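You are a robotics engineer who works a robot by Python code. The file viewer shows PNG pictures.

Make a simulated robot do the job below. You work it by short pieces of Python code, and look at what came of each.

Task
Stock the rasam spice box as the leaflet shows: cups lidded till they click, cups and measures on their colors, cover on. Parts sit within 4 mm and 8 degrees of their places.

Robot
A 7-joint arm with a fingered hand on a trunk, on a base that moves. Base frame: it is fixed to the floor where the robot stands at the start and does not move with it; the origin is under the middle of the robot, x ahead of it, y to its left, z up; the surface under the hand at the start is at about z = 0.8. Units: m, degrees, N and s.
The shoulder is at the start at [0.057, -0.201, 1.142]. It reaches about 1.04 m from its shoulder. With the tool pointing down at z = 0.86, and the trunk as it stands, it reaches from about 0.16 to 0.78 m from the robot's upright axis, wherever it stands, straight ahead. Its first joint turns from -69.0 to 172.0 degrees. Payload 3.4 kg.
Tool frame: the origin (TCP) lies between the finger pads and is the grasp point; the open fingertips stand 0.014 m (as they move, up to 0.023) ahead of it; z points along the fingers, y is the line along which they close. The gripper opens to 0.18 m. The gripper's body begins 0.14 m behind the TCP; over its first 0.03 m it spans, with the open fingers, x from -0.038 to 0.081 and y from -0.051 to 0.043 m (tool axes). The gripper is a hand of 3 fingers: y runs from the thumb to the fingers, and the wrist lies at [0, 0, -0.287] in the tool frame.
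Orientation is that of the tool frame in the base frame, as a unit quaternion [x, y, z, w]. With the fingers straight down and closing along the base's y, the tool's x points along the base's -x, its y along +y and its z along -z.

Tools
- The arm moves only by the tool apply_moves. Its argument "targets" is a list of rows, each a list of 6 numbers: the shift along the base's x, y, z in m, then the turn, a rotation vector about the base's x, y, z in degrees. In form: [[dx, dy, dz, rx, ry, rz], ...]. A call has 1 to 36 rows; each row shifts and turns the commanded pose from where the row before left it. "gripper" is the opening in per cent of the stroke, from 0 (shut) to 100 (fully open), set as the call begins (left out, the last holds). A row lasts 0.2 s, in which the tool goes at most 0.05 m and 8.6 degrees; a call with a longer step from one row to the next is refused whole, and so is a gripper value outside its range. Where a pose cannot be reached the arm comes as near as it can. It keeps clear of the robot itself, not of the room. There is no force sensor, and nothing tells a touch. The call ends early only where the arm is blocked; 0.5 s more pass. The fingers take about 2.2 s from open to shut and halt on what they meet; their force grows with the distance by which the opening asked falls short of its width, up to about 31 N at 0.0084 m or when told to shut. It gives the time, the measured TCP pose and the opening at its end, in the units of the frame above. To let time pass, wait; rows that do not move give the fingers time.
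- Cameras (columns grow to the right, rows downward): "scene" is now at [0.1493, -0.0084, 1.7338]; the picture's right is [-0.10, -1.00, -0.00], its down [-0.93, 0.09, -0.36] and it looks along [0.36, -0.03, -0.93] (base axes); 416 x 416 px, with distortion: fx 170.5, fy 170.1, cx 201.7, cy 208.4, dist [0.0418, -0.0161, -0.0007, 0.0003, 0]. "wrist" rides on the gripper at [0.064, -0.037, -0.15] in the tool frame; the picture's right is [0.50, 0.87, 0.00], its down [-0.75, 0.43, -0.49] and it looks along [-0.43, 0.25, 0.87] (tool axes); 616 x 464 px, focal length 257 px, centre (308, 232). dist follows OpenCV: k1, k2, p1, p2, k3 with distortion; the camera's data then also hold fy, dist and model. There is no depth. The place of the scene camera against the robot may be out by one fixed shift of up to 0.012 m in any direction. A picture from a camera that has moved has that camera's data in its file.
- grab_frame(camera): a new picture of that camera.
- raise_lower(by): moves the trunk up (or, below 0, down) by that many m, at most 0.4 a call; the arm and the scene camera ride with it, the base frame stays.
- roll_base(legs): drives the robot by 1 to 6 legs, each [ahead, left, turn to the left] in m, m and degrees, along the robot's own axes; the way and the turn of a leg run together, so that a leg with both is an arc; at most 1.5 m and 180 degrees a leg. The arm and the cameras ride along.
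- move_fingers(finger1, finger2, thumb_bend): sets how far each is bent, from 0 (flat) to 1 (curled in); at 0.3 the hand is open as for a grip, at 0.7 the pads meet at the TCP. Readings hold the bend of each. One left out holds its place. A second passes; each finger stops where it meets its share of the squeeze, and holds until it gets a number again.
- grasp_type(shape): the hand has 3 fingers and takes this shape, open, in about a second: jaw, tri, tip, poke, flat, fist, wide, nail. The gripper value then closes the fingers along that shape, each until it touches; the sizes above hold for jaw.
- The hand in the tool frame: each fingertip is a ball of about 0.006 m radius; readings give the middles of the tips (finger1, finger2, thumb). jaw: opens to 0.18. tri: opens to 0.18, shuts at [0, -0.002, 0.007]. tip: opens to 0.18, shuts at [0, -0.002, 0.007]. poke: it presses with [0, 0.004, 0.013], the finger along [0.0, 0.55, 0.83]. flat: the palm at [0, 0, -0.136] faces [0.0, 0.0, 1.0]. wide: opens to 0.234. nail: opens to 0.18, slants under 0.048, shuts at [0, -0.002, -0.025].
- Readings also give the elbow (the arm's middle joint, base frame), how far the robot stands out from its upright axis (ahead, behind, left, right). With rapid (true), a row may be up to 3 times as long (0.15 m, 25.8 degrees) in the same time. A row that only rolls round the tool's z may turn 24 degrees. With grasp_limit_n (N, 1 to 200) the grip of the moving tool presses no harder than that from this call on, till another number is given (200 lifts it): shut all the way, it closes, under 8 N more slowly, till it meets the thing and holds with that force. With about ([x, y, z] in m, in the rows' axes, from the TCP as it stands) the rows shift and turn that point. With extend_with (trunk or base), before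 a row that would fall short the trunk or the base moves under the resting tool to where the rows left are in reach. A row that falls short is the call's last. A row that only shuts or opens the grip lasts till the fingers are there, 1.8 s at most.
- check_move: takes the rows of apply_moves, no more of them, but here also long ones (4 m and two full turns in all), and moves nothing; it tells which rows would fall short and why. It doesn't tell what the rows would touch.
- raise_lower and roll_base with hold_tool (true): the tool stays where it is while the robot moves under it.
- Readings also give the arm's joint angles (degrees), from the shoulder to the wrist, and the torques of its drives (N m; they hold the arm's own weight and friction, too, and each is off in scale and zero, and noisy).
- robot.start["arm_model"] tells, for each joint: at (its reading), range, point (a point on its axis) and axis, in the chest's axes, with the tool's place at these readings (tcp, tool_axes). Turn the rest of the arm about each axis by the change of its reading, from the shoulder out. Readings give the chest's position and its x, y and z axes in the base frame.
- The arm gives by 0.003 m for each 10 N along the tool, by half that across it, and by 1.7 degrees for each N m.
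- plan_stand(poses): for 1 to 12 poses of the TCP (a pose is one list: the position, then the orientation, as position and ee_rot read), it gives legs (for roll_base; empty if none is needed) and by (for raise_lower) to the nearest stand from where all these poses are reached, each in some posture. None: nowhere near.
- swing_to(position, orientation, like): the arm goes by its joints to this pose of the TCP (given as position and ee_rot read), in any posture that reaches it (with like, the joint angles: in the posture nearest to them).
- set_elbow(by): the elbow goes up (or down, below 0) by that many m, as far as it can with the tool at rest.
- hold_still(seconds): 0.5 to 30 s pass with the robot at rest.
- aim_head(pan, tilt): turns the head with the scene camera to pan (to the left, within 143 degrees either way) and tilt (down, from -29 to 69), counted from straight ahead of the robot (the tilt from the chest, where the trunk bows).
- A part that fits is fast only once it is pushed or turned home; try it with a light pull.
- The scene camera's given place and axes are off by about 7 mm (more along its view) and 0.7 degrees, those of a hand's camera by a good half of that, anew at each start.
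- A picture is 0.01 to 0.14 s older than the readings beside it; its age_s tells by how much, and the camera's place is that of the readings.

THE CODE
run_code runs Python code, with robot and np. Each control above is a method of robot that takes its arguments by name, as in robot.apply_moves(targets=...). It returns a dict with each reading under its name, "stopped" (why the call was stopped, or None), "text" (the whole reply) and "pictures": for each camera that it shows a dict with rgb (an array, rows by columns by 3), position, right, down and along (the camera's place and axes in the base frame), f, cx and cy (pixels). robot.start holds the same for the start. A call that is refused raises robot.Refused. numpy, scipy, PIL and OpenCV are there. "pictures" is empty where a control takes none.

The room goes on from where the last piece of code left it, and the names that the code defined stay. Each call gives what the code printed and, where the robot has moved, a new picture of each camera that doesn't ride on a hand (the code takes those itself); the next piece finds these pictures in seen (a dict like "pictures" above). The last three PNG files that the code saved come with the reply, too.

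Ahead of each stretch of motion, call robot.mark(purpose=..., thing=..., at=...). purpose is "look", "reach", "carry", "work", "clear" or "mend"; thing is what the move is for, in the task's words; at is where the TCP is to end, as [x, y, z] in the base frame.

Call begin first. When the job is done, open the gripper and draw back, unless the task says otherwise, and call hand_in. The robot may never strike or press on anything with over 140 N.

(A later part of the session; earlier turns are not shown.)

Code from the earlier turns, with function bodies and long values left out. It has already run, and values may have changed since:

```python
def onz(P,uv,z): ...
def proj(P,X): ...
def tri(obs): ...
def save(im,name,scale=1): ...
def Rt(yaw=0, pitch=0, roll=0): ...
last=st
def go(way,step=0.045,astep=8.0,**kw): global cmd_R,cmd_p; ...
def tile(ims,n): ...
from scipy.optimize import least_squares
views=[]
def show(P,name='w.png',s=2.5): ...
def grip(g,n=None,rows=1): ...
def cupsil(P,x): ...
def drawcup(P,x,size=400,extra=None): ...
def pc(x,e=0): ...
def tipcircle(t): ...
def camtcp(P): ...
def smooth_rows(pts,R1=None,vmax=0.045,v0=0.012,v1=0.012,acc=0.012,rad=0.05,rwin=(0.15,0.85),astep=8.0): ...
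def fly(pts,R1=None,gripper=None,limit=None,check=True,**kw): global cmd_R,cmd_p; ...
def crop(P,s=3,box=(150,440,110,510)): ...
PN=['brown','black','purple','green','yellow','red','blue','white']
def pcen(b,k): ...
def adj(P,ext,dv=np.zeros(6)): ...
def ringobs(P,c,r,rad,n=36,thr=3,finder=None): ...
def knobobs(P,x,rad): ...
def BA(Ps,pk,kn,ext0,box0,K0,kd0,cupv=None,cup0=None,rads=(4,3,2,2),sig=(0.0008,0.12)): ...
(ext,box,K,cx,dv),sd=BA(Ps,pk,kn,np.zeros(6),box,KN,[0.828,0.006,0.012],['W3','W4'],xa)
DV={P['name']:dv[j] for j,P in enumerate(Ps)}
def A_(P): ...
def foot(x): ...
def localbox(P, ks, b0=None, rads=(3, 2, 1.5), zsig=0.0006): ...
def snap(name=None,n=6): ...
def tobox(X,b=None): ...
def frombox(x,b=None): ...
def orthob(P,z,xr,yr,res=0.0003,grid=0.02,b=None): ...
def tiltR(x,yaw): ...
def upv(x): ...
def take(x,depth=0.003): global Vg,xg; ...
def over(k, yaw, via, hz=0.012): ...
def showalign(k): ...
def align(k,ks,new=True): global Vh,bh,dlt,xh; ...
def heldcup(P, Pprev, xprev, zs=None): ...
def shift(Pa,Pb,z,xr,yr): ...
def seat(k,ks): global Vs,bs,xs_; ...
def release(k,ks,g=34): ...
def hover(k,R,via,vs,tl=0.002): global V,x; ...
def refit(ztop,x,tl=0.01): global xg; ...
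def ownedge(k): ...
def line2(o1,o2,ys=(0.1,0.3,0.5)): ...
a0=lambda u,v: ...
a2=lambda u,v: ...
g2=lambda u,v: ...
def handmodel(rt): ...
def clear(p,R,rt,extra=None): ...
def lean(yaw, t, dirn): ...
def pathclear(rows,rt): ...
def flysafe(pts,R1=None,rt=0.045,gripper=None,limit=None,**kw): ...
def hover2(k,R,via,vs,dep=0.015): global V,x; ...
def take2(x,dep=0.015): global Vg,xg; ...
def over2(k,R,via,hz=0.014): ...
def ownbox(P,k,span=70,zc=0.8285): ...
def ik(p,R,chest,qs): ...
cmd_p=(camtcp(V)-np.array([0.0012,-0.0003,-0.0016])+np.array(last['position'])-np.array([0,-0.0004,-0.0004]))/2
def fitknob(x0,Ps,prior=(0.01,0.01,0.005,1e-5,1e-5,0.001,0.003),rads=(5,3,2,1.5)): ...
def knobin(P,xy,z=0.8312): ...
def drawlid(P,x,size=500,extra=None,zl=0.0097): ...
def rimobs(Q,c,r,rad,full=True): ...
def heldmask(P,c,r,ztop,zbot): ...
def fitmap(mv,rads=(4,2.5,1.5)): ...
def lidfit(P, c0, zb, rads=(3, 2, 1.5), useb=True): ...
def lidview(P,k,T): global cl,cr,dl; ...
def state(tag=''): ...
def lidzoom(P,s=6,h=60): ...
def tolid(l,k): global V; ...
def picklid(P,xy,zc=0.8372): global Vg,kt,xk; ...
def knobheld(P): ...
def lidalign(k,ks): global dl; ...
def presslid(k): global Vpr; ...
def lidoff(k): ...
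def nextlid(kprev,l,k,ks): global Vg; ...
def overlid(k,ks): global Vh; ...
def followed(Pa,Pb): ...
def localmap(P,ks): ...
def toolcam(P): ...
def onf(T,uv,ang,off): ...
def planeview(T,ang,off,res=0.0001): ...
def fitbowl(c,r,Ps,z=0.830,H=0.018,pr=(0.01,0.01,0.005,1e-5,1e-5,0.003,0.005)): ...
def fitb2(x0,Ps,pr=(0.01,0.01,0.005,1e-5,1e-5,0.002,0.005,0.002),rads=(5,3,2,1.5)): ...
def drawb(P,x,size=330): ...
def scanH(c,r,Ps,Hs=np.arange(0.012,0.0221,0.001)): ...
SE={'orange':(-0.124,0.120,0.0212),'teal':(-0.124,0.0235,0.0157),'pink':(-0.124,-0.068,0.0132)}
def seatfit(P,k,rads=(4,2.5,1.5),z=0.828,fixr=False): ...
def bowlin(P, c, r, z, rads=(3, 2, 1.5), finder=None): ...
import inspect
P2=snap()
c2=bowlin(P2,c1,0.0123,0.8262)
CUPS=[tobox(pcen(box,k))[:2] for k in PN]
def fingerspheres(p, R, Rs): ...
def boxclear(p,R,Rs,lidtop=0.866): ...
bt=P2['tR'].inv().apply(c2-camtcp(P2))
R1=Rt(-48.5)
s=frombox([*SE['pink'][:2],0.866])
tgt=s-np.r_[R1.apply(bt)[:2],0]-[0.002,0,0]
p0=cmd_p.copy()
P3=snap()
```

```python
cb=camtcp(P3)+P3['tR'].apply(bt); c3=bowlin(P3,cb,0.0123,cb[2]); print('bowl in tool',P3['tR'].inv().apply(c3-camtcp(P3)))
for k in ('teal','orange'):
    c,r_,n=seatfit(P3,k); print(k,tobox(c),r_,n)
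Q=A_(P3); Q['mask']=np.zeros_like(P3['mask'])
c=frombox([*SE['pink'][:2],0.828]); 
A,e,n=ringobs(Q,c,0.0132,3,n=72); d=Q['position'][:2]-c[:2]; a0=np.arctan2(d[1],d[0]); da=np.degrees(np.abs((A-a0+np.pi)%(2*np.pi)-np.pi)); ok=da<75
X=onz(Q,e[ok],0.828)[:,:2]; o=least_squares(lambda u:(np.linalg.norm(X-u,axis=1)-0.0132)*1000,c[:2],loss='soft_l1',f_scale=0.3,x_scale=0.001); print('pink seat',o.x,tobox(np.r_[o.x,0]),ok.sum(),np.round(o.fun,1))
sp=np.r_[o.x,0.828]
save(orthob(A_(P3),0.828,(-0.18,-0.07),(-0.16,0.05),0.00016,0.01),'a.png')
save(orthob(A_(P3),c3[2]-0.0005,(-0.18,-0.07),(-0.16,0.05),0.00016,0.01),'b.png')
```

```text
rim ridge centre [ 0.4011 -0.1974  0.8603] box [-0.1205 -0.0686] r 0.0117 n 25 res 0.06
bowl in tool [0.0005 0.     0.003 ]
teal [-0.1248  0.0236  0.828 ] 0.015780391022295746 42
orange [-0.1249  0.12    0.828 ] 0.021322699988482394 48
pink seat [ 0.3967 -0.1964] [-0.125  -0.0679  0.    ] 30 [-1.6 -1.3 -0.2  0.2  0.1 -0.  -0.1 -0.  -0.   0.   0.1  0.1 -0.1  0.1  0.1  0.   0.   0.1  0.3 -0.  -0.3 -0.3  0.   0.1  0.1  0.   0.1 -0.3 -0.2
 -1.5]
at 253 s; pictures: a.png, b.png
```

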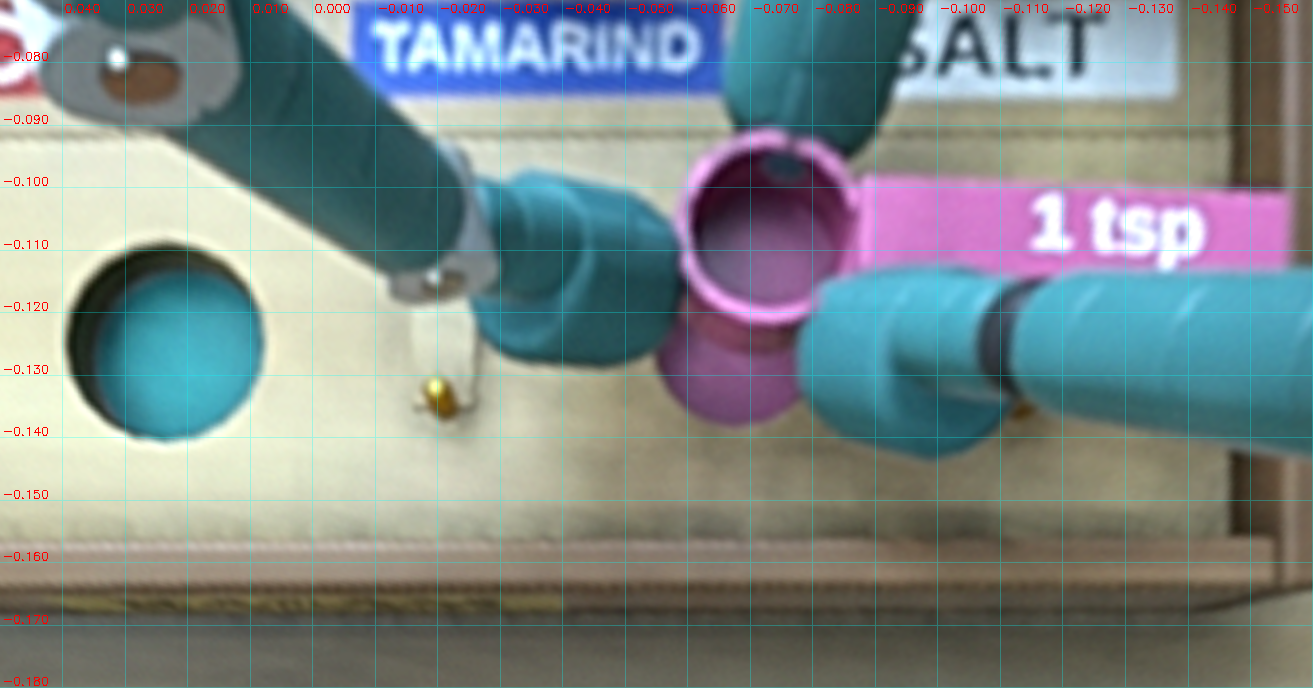

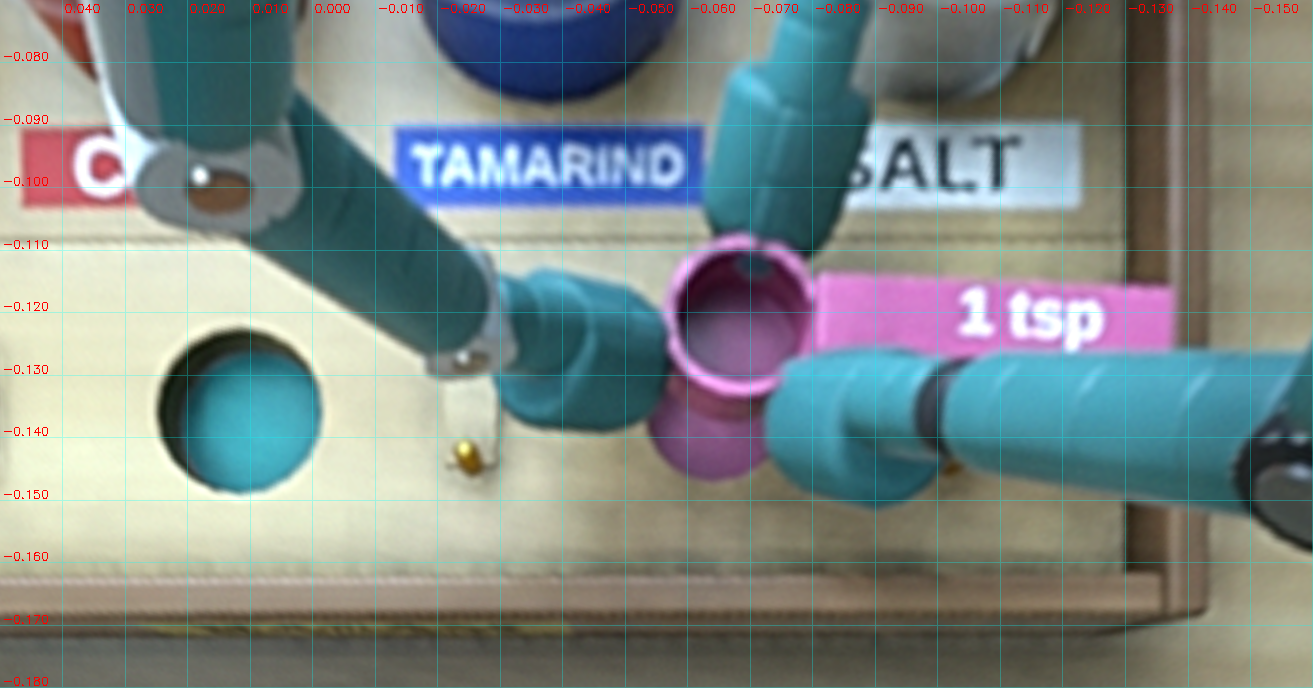

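```python
bt=P3['tR'].inv().apply(c3-camtcp(P3))
d=sp[:2]-c3[:2]; print(d)
go([(cmd_p+[d[0]*0.8,d[1]*0.8,-0.007],Rt(-47.3)),(cmd_p+[d[0],d[1],-0.014],Rt(-47))])
def pinkcheck(P,k='pink',rb=0.0123,lim=75):
    cb=camtcp(P)+P['tR'].apply(bt); c3=bowlin(P,cb,rb,cb[2]); print('bowl in tool',P['tR'].inv().apply(c3-camtcp(P)))
    for kk in ('teal','orange'):
        c,r_,n=seatfit(P,kk); print(kk,tobox(c),r_,n)
    return c3
P4=snap(); c4=pinkcheck(P4); save(tile([lidzoom(P3,5,80),lidzoom(P4,5,80)],2),'z.png')
save(orthob(A_(P4),c4[2]-0.0005,(-0.18,-0.07),(-0.16,0.05),0.00016,0.01),'b.png')
```

```text
[-0.0044  0.0009]
t 254.0 p [ 0.3936 -0.1972  0.8492] err mm [ 1.8 -0.4 -2.8] rot err [0.  0.  0.2] grip 0.0226 q [85.3, 68.0, -76.9, 124.3, 87.4, -94.5, 13.0] base [-0.1199, 0.1146, 0.6]
rim ridge centre [ 0.3946 -0.1955  0.8464] box [-0.1271 -0.0672] r 0.0117 n 28 res 0.09
bowl in tool [0.0006 0.0002 0.003 ]
teal [-0.126   0.0247  0.828 ] 0.015914094872542632 29
orange [-0.1262  0.1217  0.828 ] 0.021454567956278092 35
at 254 s; pictures: scene, z.png, b.png
```

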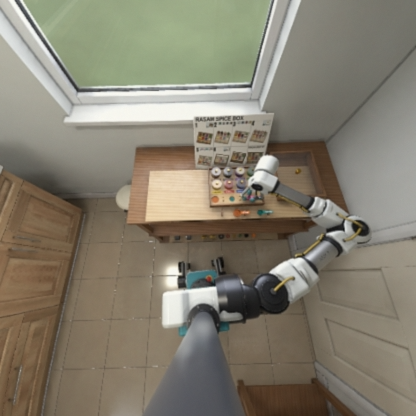

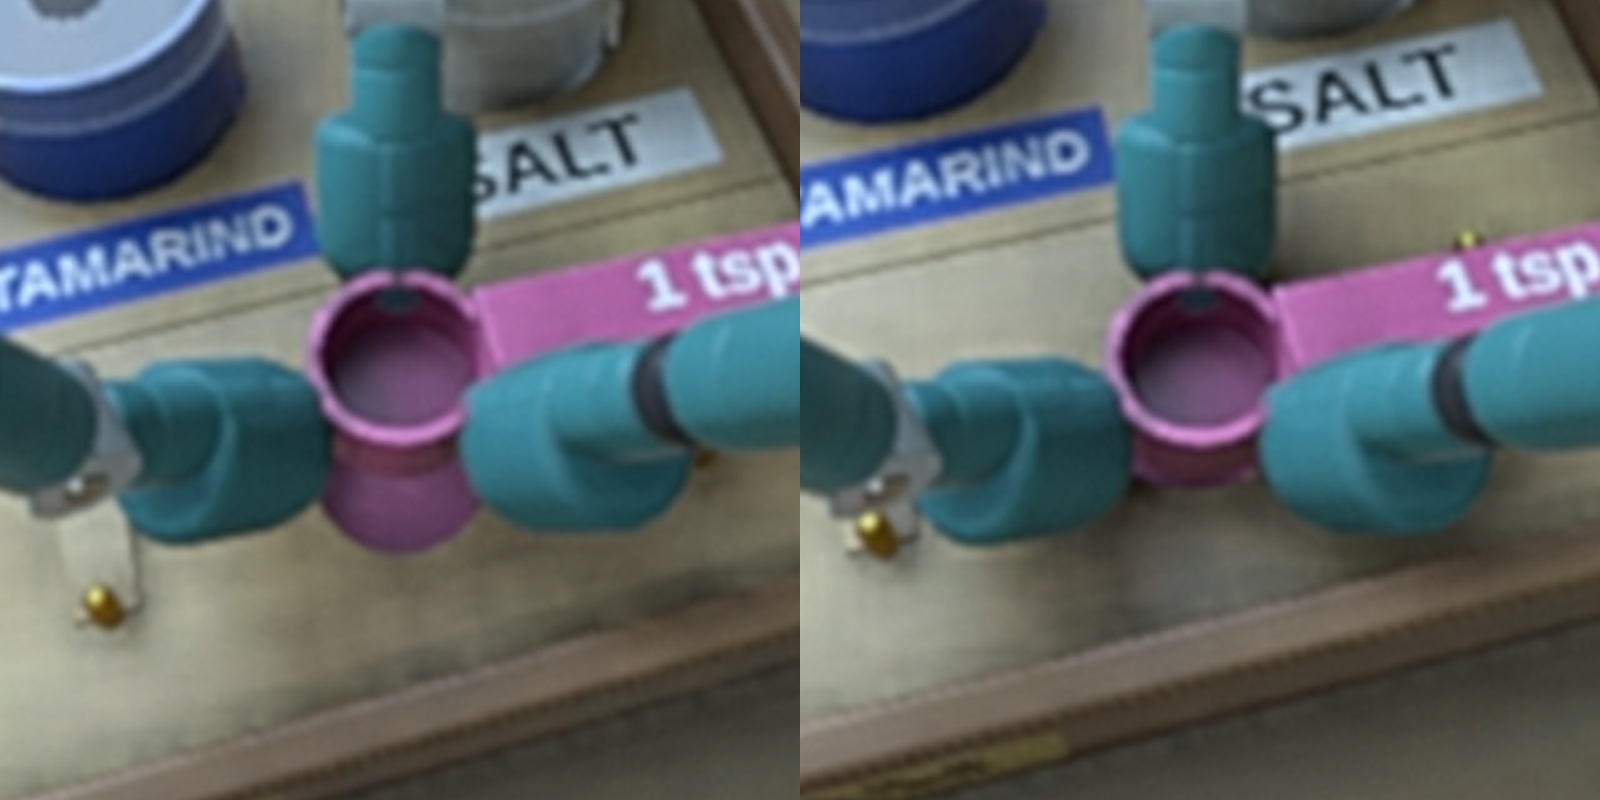

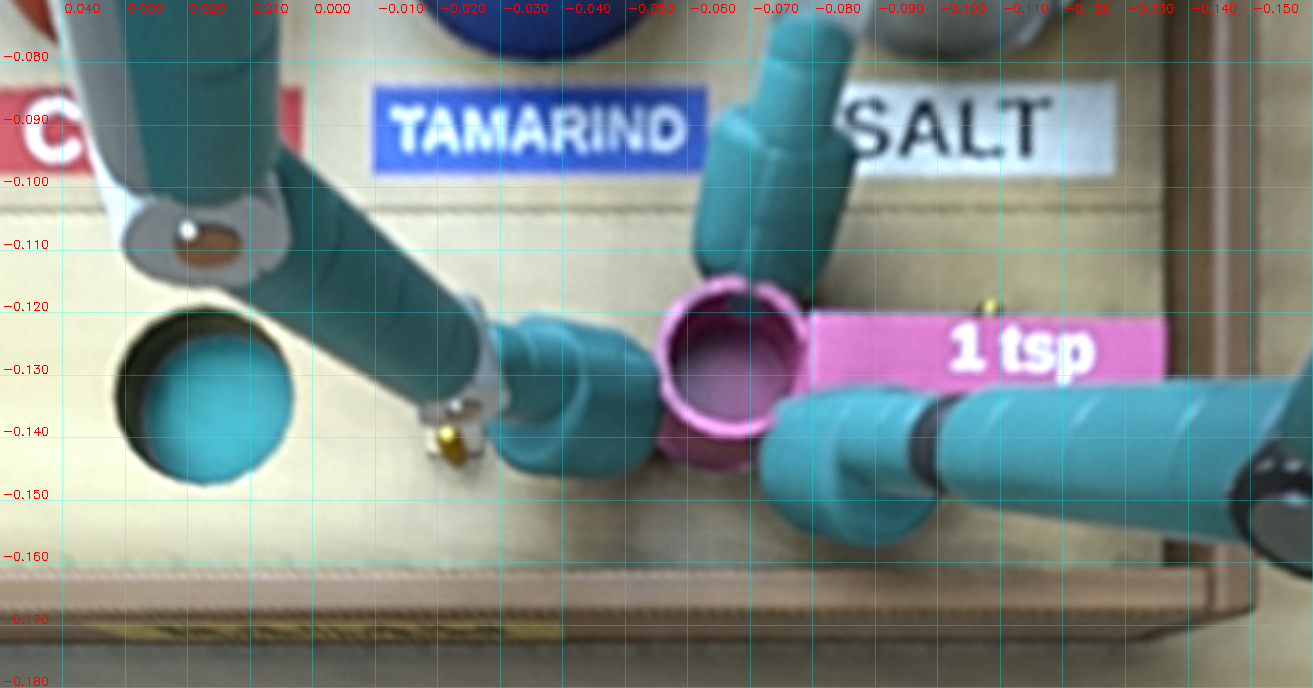

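```python
go([(cmd_p+[0.0006,-0.0001,-0.003],Rt(-46.5)),(cmd_p+[0.0006,-0.0001,-0.0075],Rt(-46.5))])
P5=snap(); c5=pinkcheck(P5); save(tile([lidzoom(P4,5,80),lidzoom(P5,5,80)],2),'z.png')
save(orthob(A_(P5),c5[2]-0.0005,(-0.18,-0.07),(-0.16,0.05),0.00016,0.01),'b.png'); print(last['fingertips'])
```

```text
t 254.8 p [ 0.3953 -0.1983  0.8444] err mm [ 2.9 -1.4 -0.1] rot err [0.  0.  0.2] grip 0.0227 q [84.6, 68.0, -77.2, 124.2, 86.6, -93.8, 12.4] base [-0.1199, 0.1146, 0.6]
rim ridge centre [ 0.3947 -0.1958  0.8403] box [-0.127  -0.0675] r 0.0117 n 31 res 0.1
bowl in tool [0.0009 0.0001 0.003 ]
teal [-0.126   0.0247  0.828 ] 0.015903972382831973 28
orange [-0.1261  0.1217  0.828 ] 0.02145742456740331 31
[[0.0125, 0.0071, 0.0075], [-0.0133, 0.0076, 0.0073], [0.0001, -0.0163, 0.0059]]
at 255 s; pictures: scene, z.png, b.png
```

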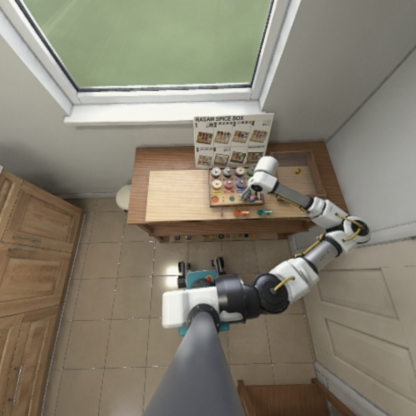

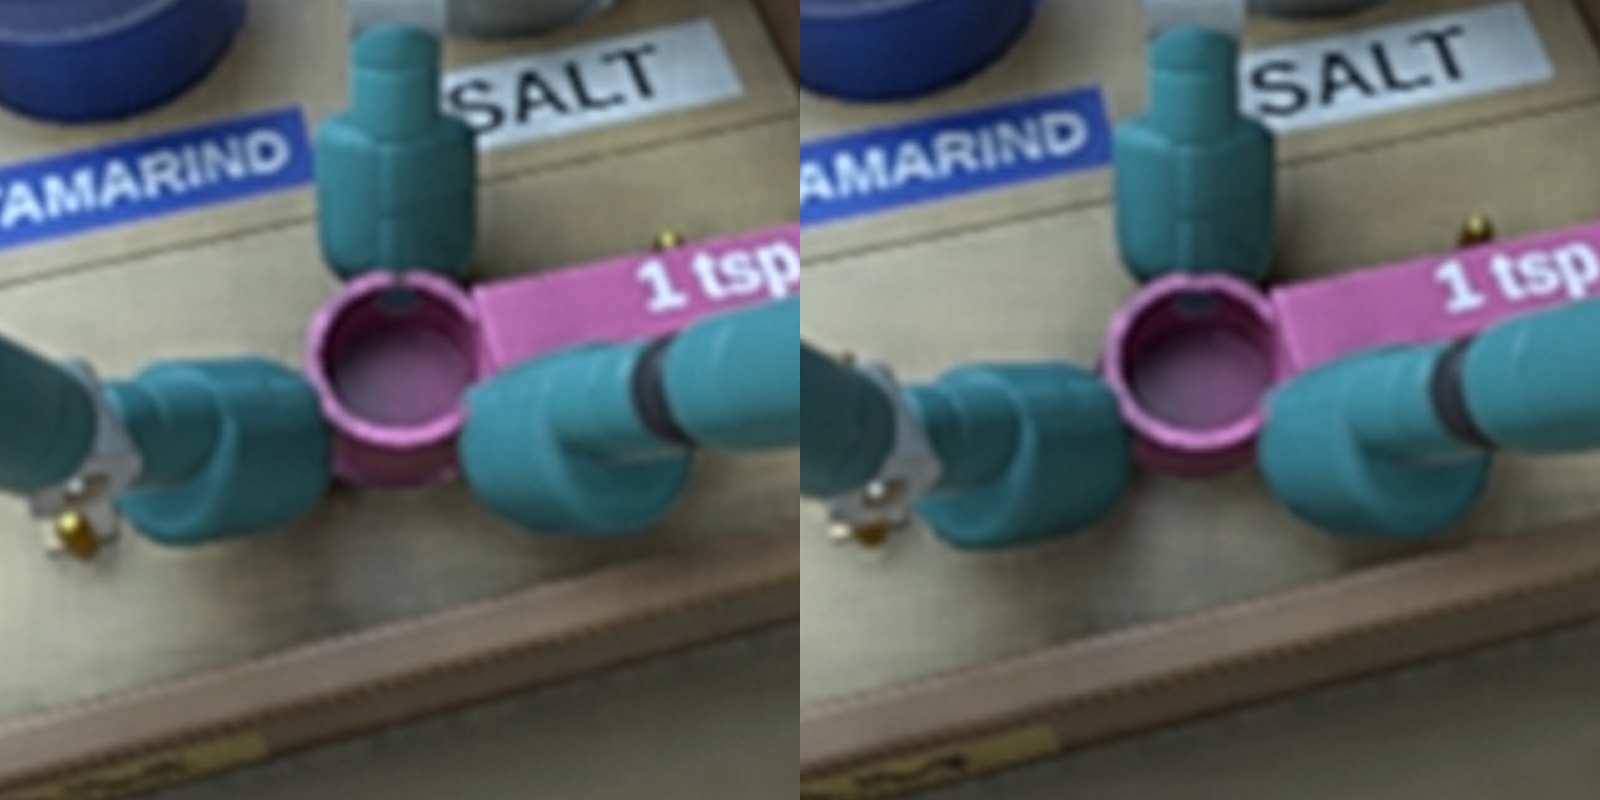

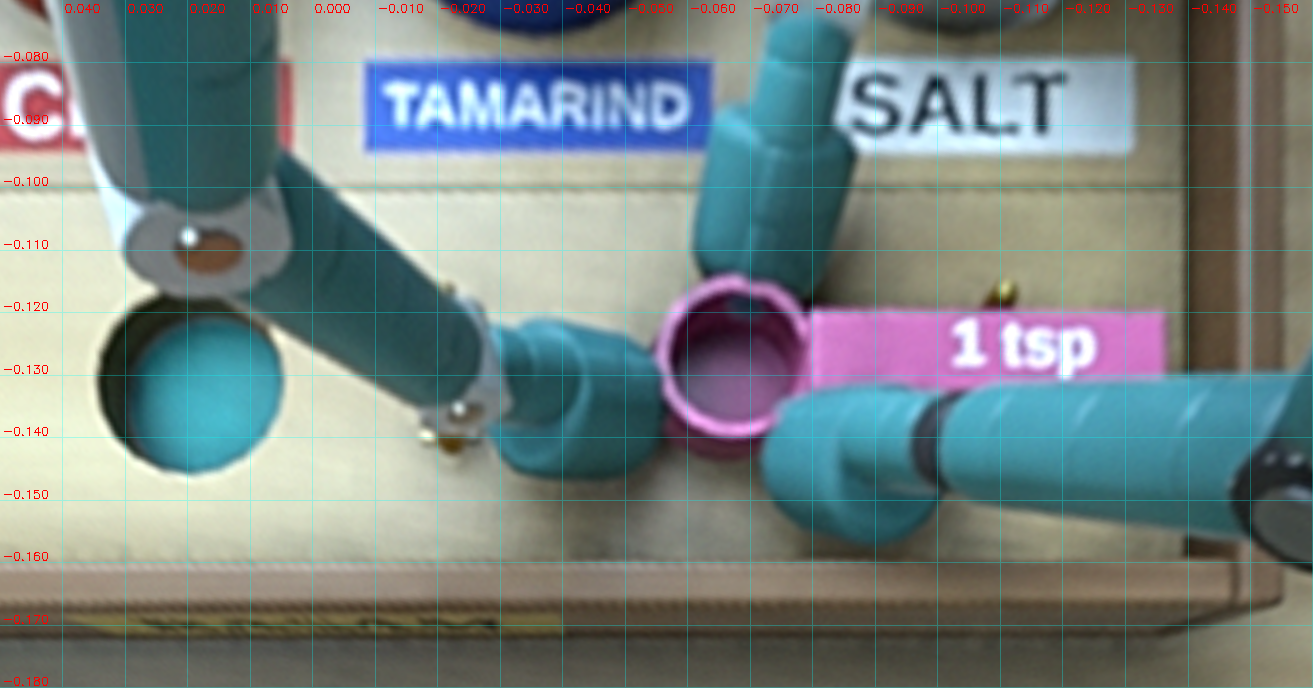

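```python
robot.mark(purpose='clear',thing='pink 1 tsp measure',at=(cmd_p+[0,0,0.04]).round(4).tolist())
grip(15)
P6=snap(); save(tile([lidzoom(P5,5,80),lidzoom(P6,5,80)],2),'z.png')
save(orthob(A_(P6),0.8322,(-0.18,-0.07),(-0.16,0.05),0.00016,0.01),'b.png')
c6=bowlin(P6,frombox([-0.1262,-0.0675,0]),0.0123,0.8322)
```

```text
t 255.5 p [ 0.3954 -0.1983  0.8442] err mm [ 3.  -1.4 -0.3] rot err [0.  0.  0.2] grip 0.026 q [84.6, 68.0, -77.2, 124.2, 86.6, -93.8, 12.4] base [-0.1199, 0.1146, 0.6]
tips [[0.0155, 0.0078, 0.0073], [-0.0149, 0.008, 0.007], [-0.0001, -0.0193, 0.0073]]
rim ridge centre [ 0.3986 -0.1972  0.8322] box [-0.123  -0.0687] r 0.0115 n 1 res 0.0
at 255 s; pictures: scene, z.png, b.png
```

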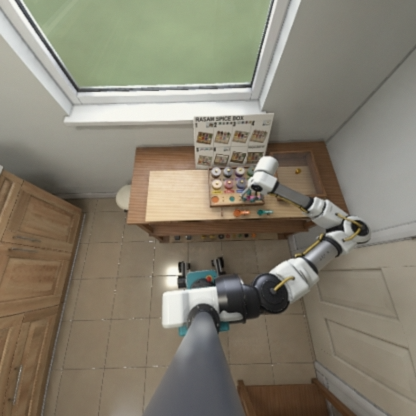

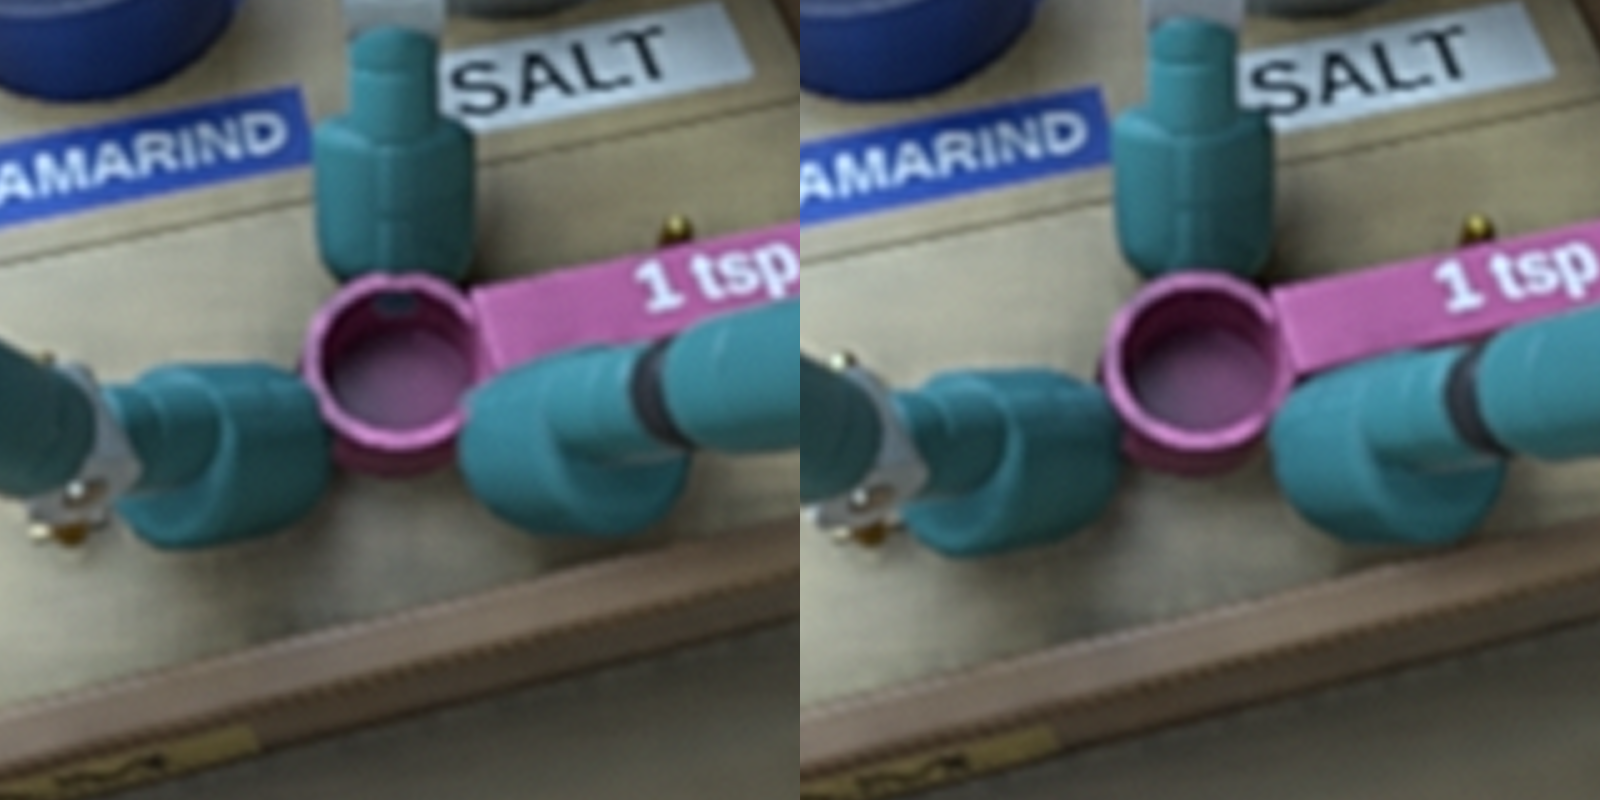

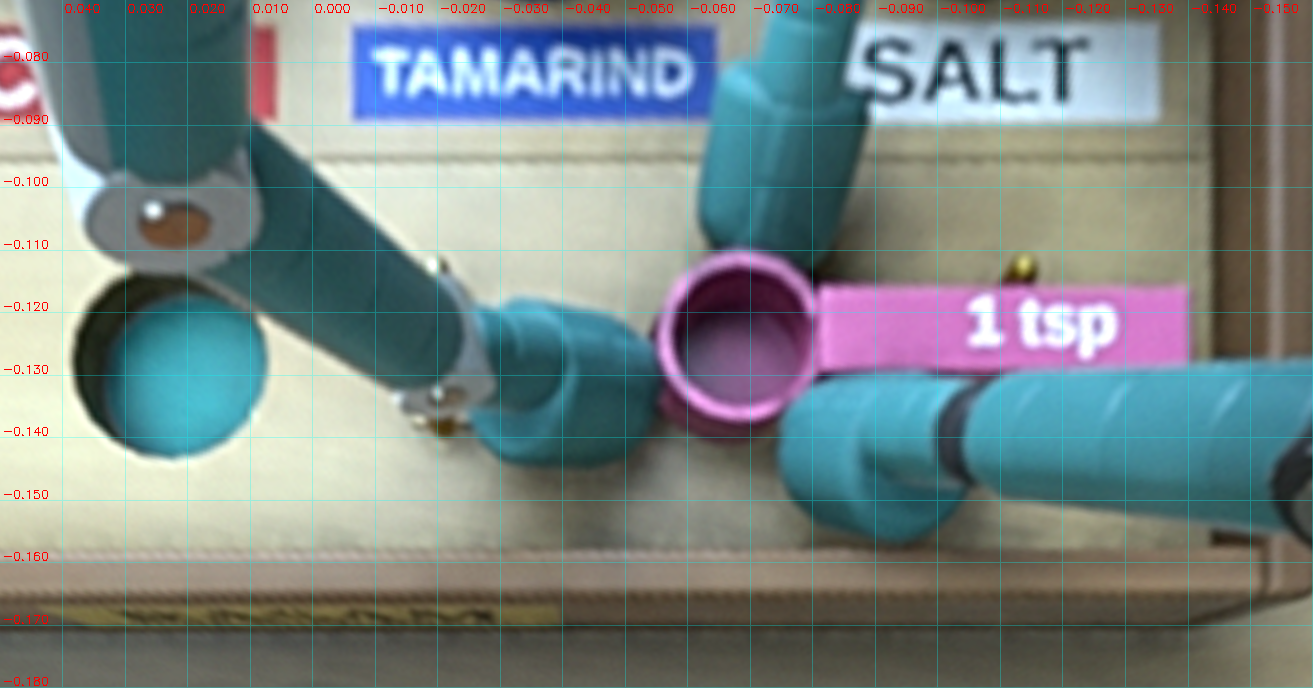

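```python
grip(18)
P7=snap(); save(tile([lidzoom(P6,5,80),lidzoom(P7,5,80)],2),'z.png')
save(orthob(A_(P7),0.8322,(-0.18,-0.07),(-0.16,0.05),0.00016,0.01),'b.png')
```

```text
t 256.5 p [ 0.3948 -0.1981  0.844 ] err mm [ 2.4 -1.2 -0.5] rot err [0.  0.  0.2] grip 0.031 q [84.6, 68.0, -77.2, 124.2, 86.6, -93.8, 12.4] base [-0.1199, 0.1146, 0.6]
tips [[0.0178, 0.0098, 0.0062], [-0.0172, 0.0092, 0.0067], [-0.0001, -0.02, 0.0075]]
at 257 s; pictures: scene, z.png, b.png
```

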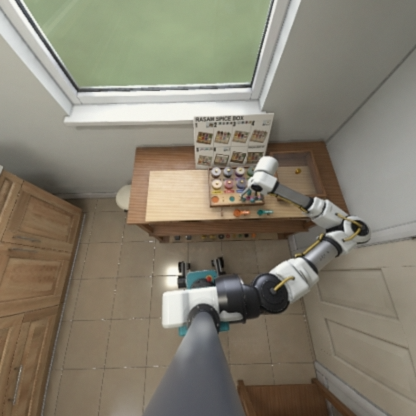

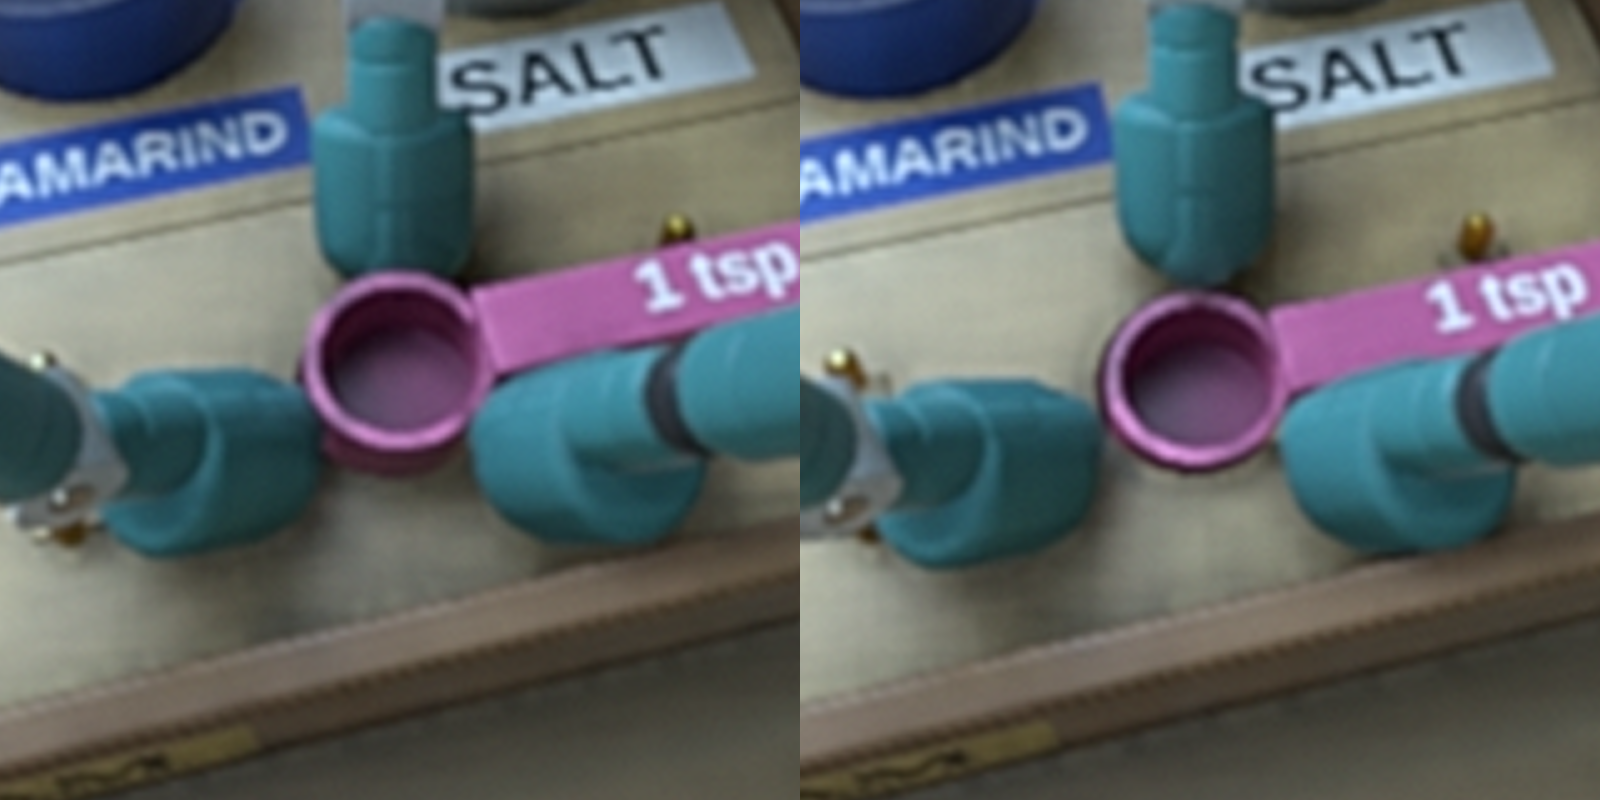

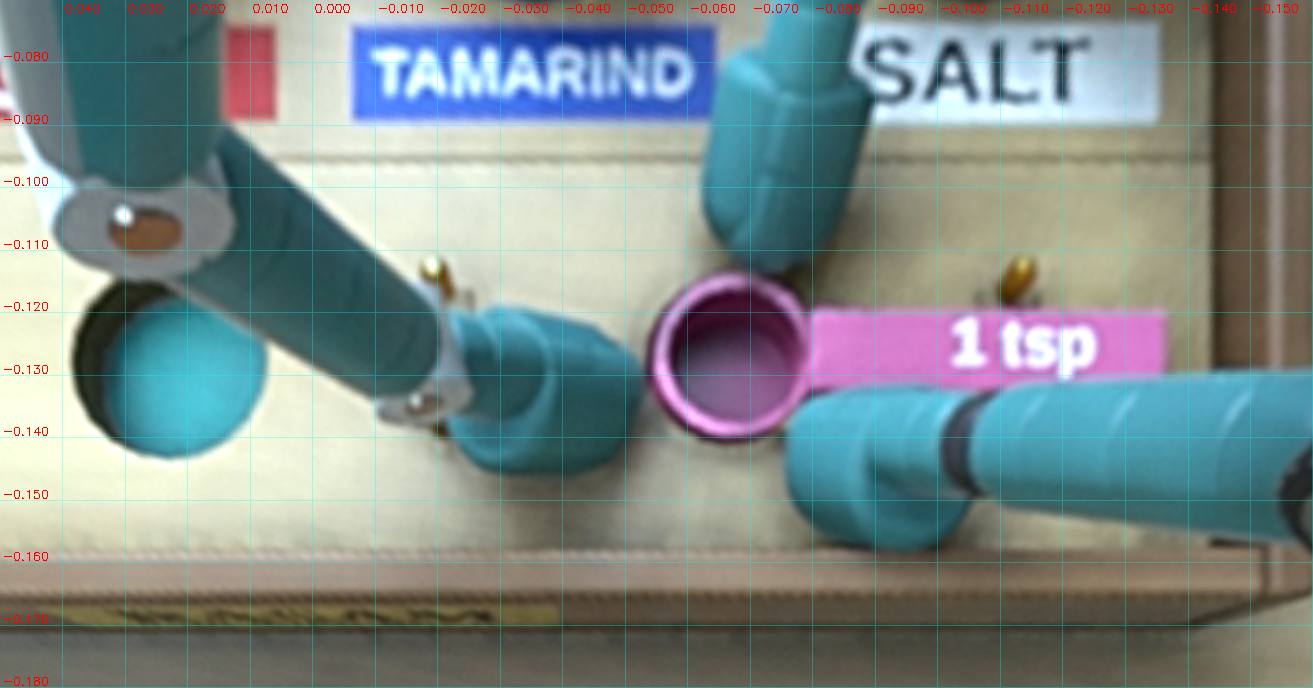

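```python
show(P7,'a.png',2)
VN={v['name']:v for v in views}; print([(v['name'],np.round(v['position'],2).tolist(),v['base']) for v in views if v['name'] in('Vl1','Vl3','Vl4','Vl5','Vl6','Vl7','Vl8','Vsalt','Vtur','Vy','W6')]); print(list(DV))
def vis_cover(v):
    uv=proj(A_(v),np.array([[0.52,-0.5,0.9],[0.38,-0.35,0.88],[0.40,-0.64,0.88],[0.64,-0.36,0.88],[0.64,-0.65,0.88]])); ok=(uv[:,0]>0)&(uv[:,0]<616)&(uv[:,1]>0)&(uv[:,1]<464); return ok
print([(v['name'],vis_cover(v).astype(int).tolist()) for v in views if vis_cover(v).sum()>=4])
```

```text
[('W6', [0.49, -0.22, 1.04], [0.014, 0.3882, -0.1])]
['W0', 'W1', 'W2', 'W3', 'W4', 'W6', 'W5']
[('V27', [1, 1, 1, 1, 0]), ('V42', [1, 1, 1, 1, 1]), ('V43', [1, 1, 1, 1, 1]), ('V44', [1, 1, 1, 1, 1]), ('V45', [1, 1, 1, 1, 1]), ('V76', [1, 1, 1, 1, 1]), ('V77', [1, 1, 1, 1, 0]), ('V78', [1, 1, 1, 1, 0]), ('V79', [1, 1, 1, 1, 0]), ('V82', [1, 1, 1, 1, 0])]
at 257 s; pictures: a.png
```

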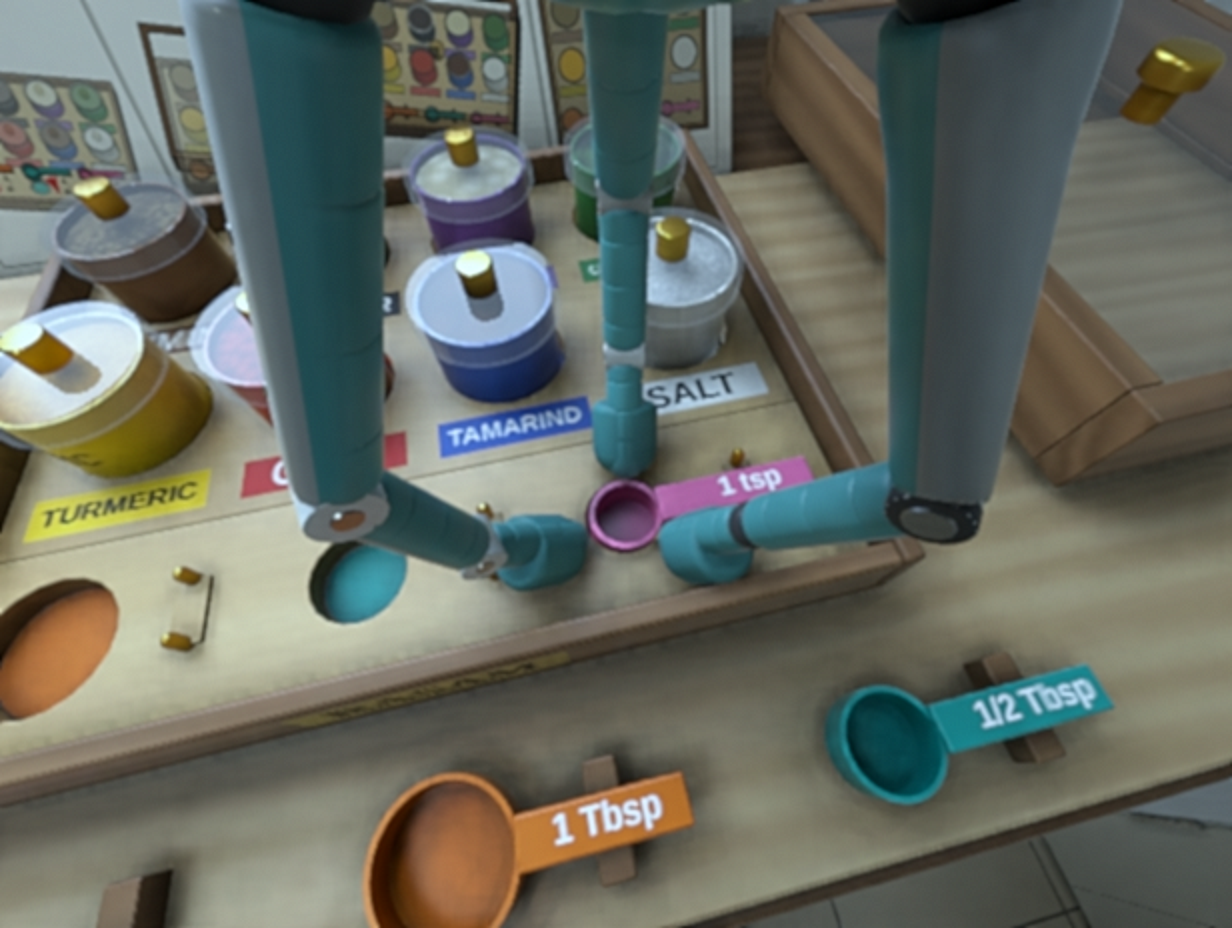

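```python
for n,f in (('V42','a.png'),('V76','b.png'),('V27','c.png')):
    v=VN[n]; print(n,v['position'],v['base'],v['tp']); show(v,f,2)
```

```text
V42 [0.4349 0.0624 1.0112] [0.0139, 0.3882, -0.1] [ 0.4876 -0.027   0.879 ]
V76 [ 0.4267 -0.1845  1.0434] [-0.1199, 0.1146, 0.6] [ 0.4766 -0.2411  0.8936]
V27 [ 0.4267 -0.1883  1.0303] [0.014, 0.3882, -0.1] [ 0.4753 -0.2445  0.8809]
at 257 s; pictures: a.png, b.png, c.png
```

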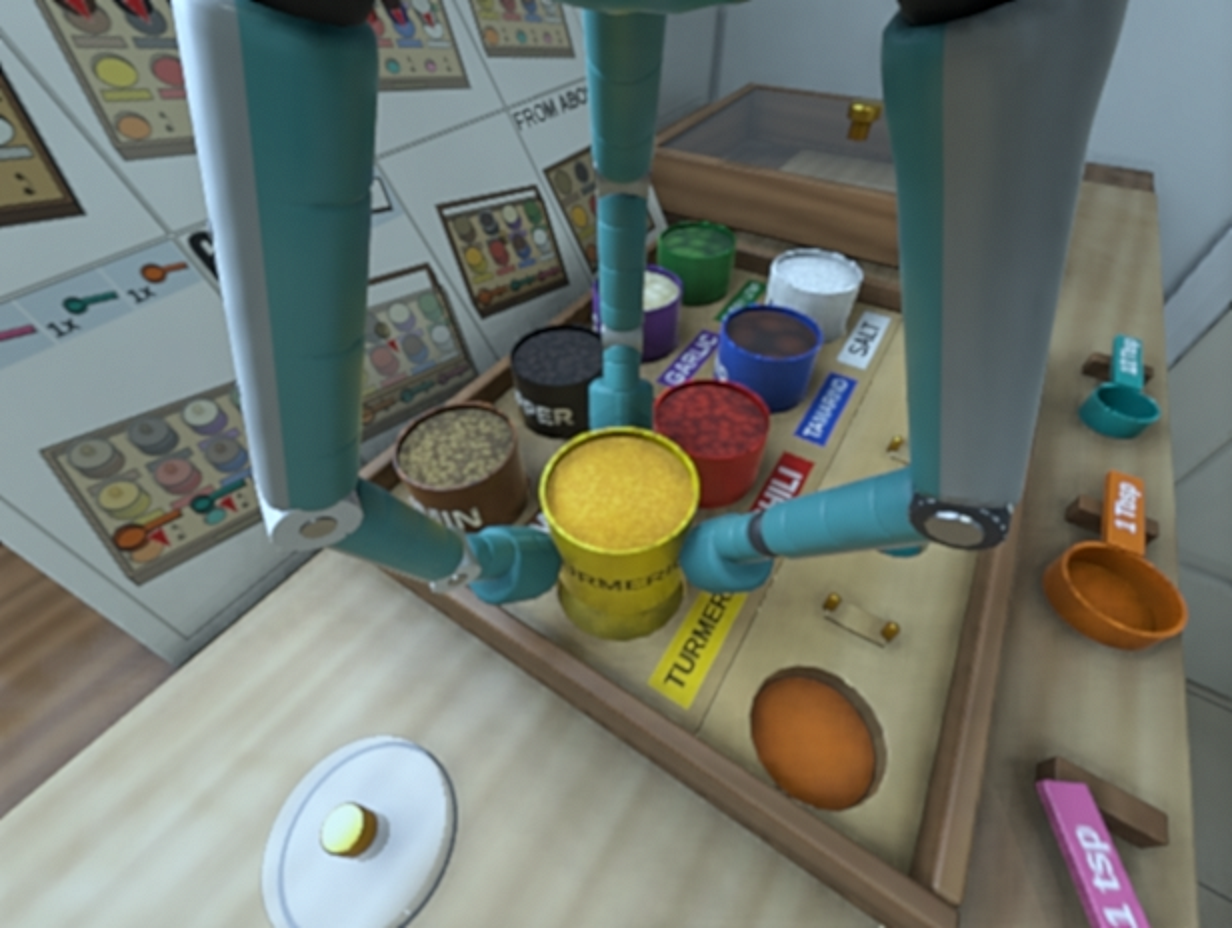

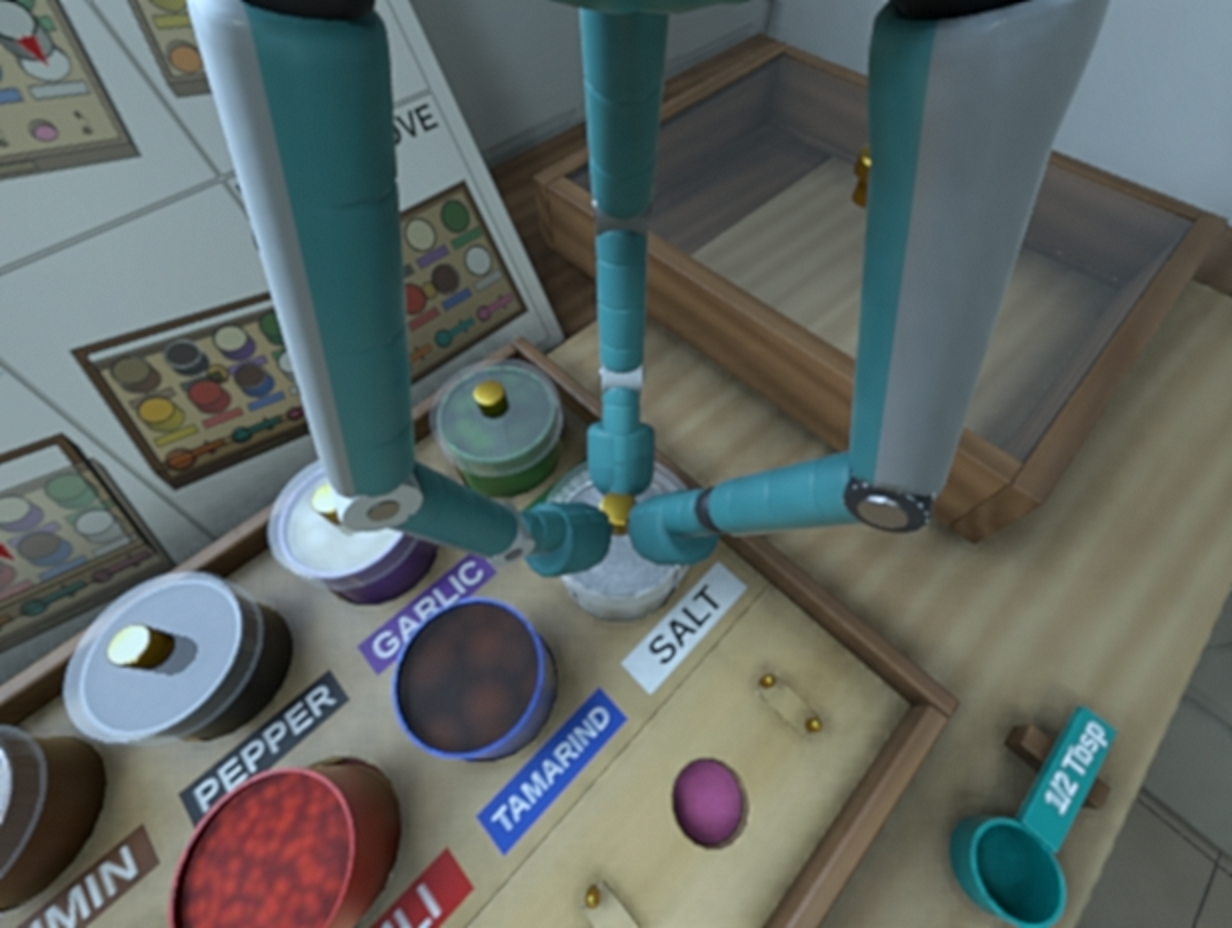

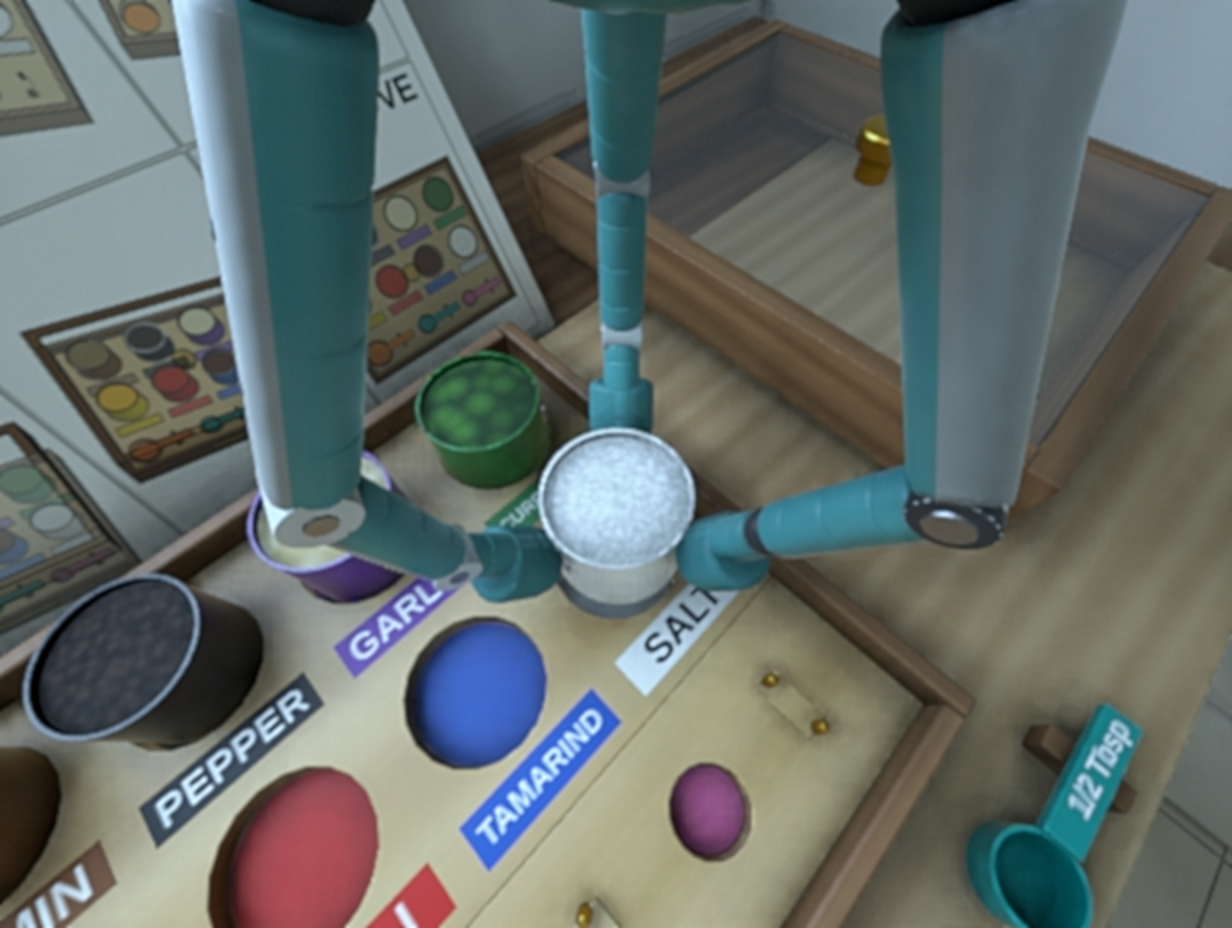

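```python
a76,a27,a42,a7,a3=A_(VN['V76']),A_(VN['V27']),A_(VN['V42']),A_(P7),A_(P3)
obs={'BLtop':[(a76,g2(535,178)),(a27,g2(523,158)),(a7,g2(778,8)),(a3,g2(749,55))],
'BRtop':[(a76,g2(760,35)),(a27,g2(758,17)),(a42,g2(751,84)),(a3,g2(1117,26))],
'FLin':[(a76,g2(1022,460)),(a7,g2(1163,382)),(a3,g2(1105,418))],
'FLbot':[(a76,g2(975,543)),(a7,g2(1056,484)),(a3,g2(1020,506))],
'knobbase':[(a42,g2(858,135)),(a27,g2(870,177)),(a7,g2(1141,112)),(a3,g2(1090,155))]}
for k,o in obs.items():
    X,res=tri(o); print(k,X,tobox(X),res)
save(np.hstack([orthob(a76,0.885,(-0.18,0.2),(-0.56,-0.14),0.0006,0.02),orthob(a3,0.885,(-0.18,0.2),(-0.56,-0.14),0.0006,0.02)]),'a.png')
```

```text
BLtop [ 0.6718 -0.3747  0.8619] [ 0.1593 -0.2312  0.8619] [0.3, 0.6, 0.7, 1.2]
BRtop [ 0.6747 -0.6493  0.8531] [ 0.1768 -0.5053  0.8531] [10.4, 9.0, 3.6, 16.8]
FLin [ 0.3781 -0.3761  0.8599] [-0.134  -0.2484  0.8599] [1.1, 0.8, 1.6]
FLbot [ 0.3654 -0.3597  0.8196] [-0.1475 -0.2326  0.8196] [0.2, 1.1, 1.1]
knobbase [ 0.5114 -0.4887  0.8636] [ 0.0051 -0.3536  0.8636] [0.3, 0.3, 1.2, 0.2]
at 257 s; pictures: a.png
```

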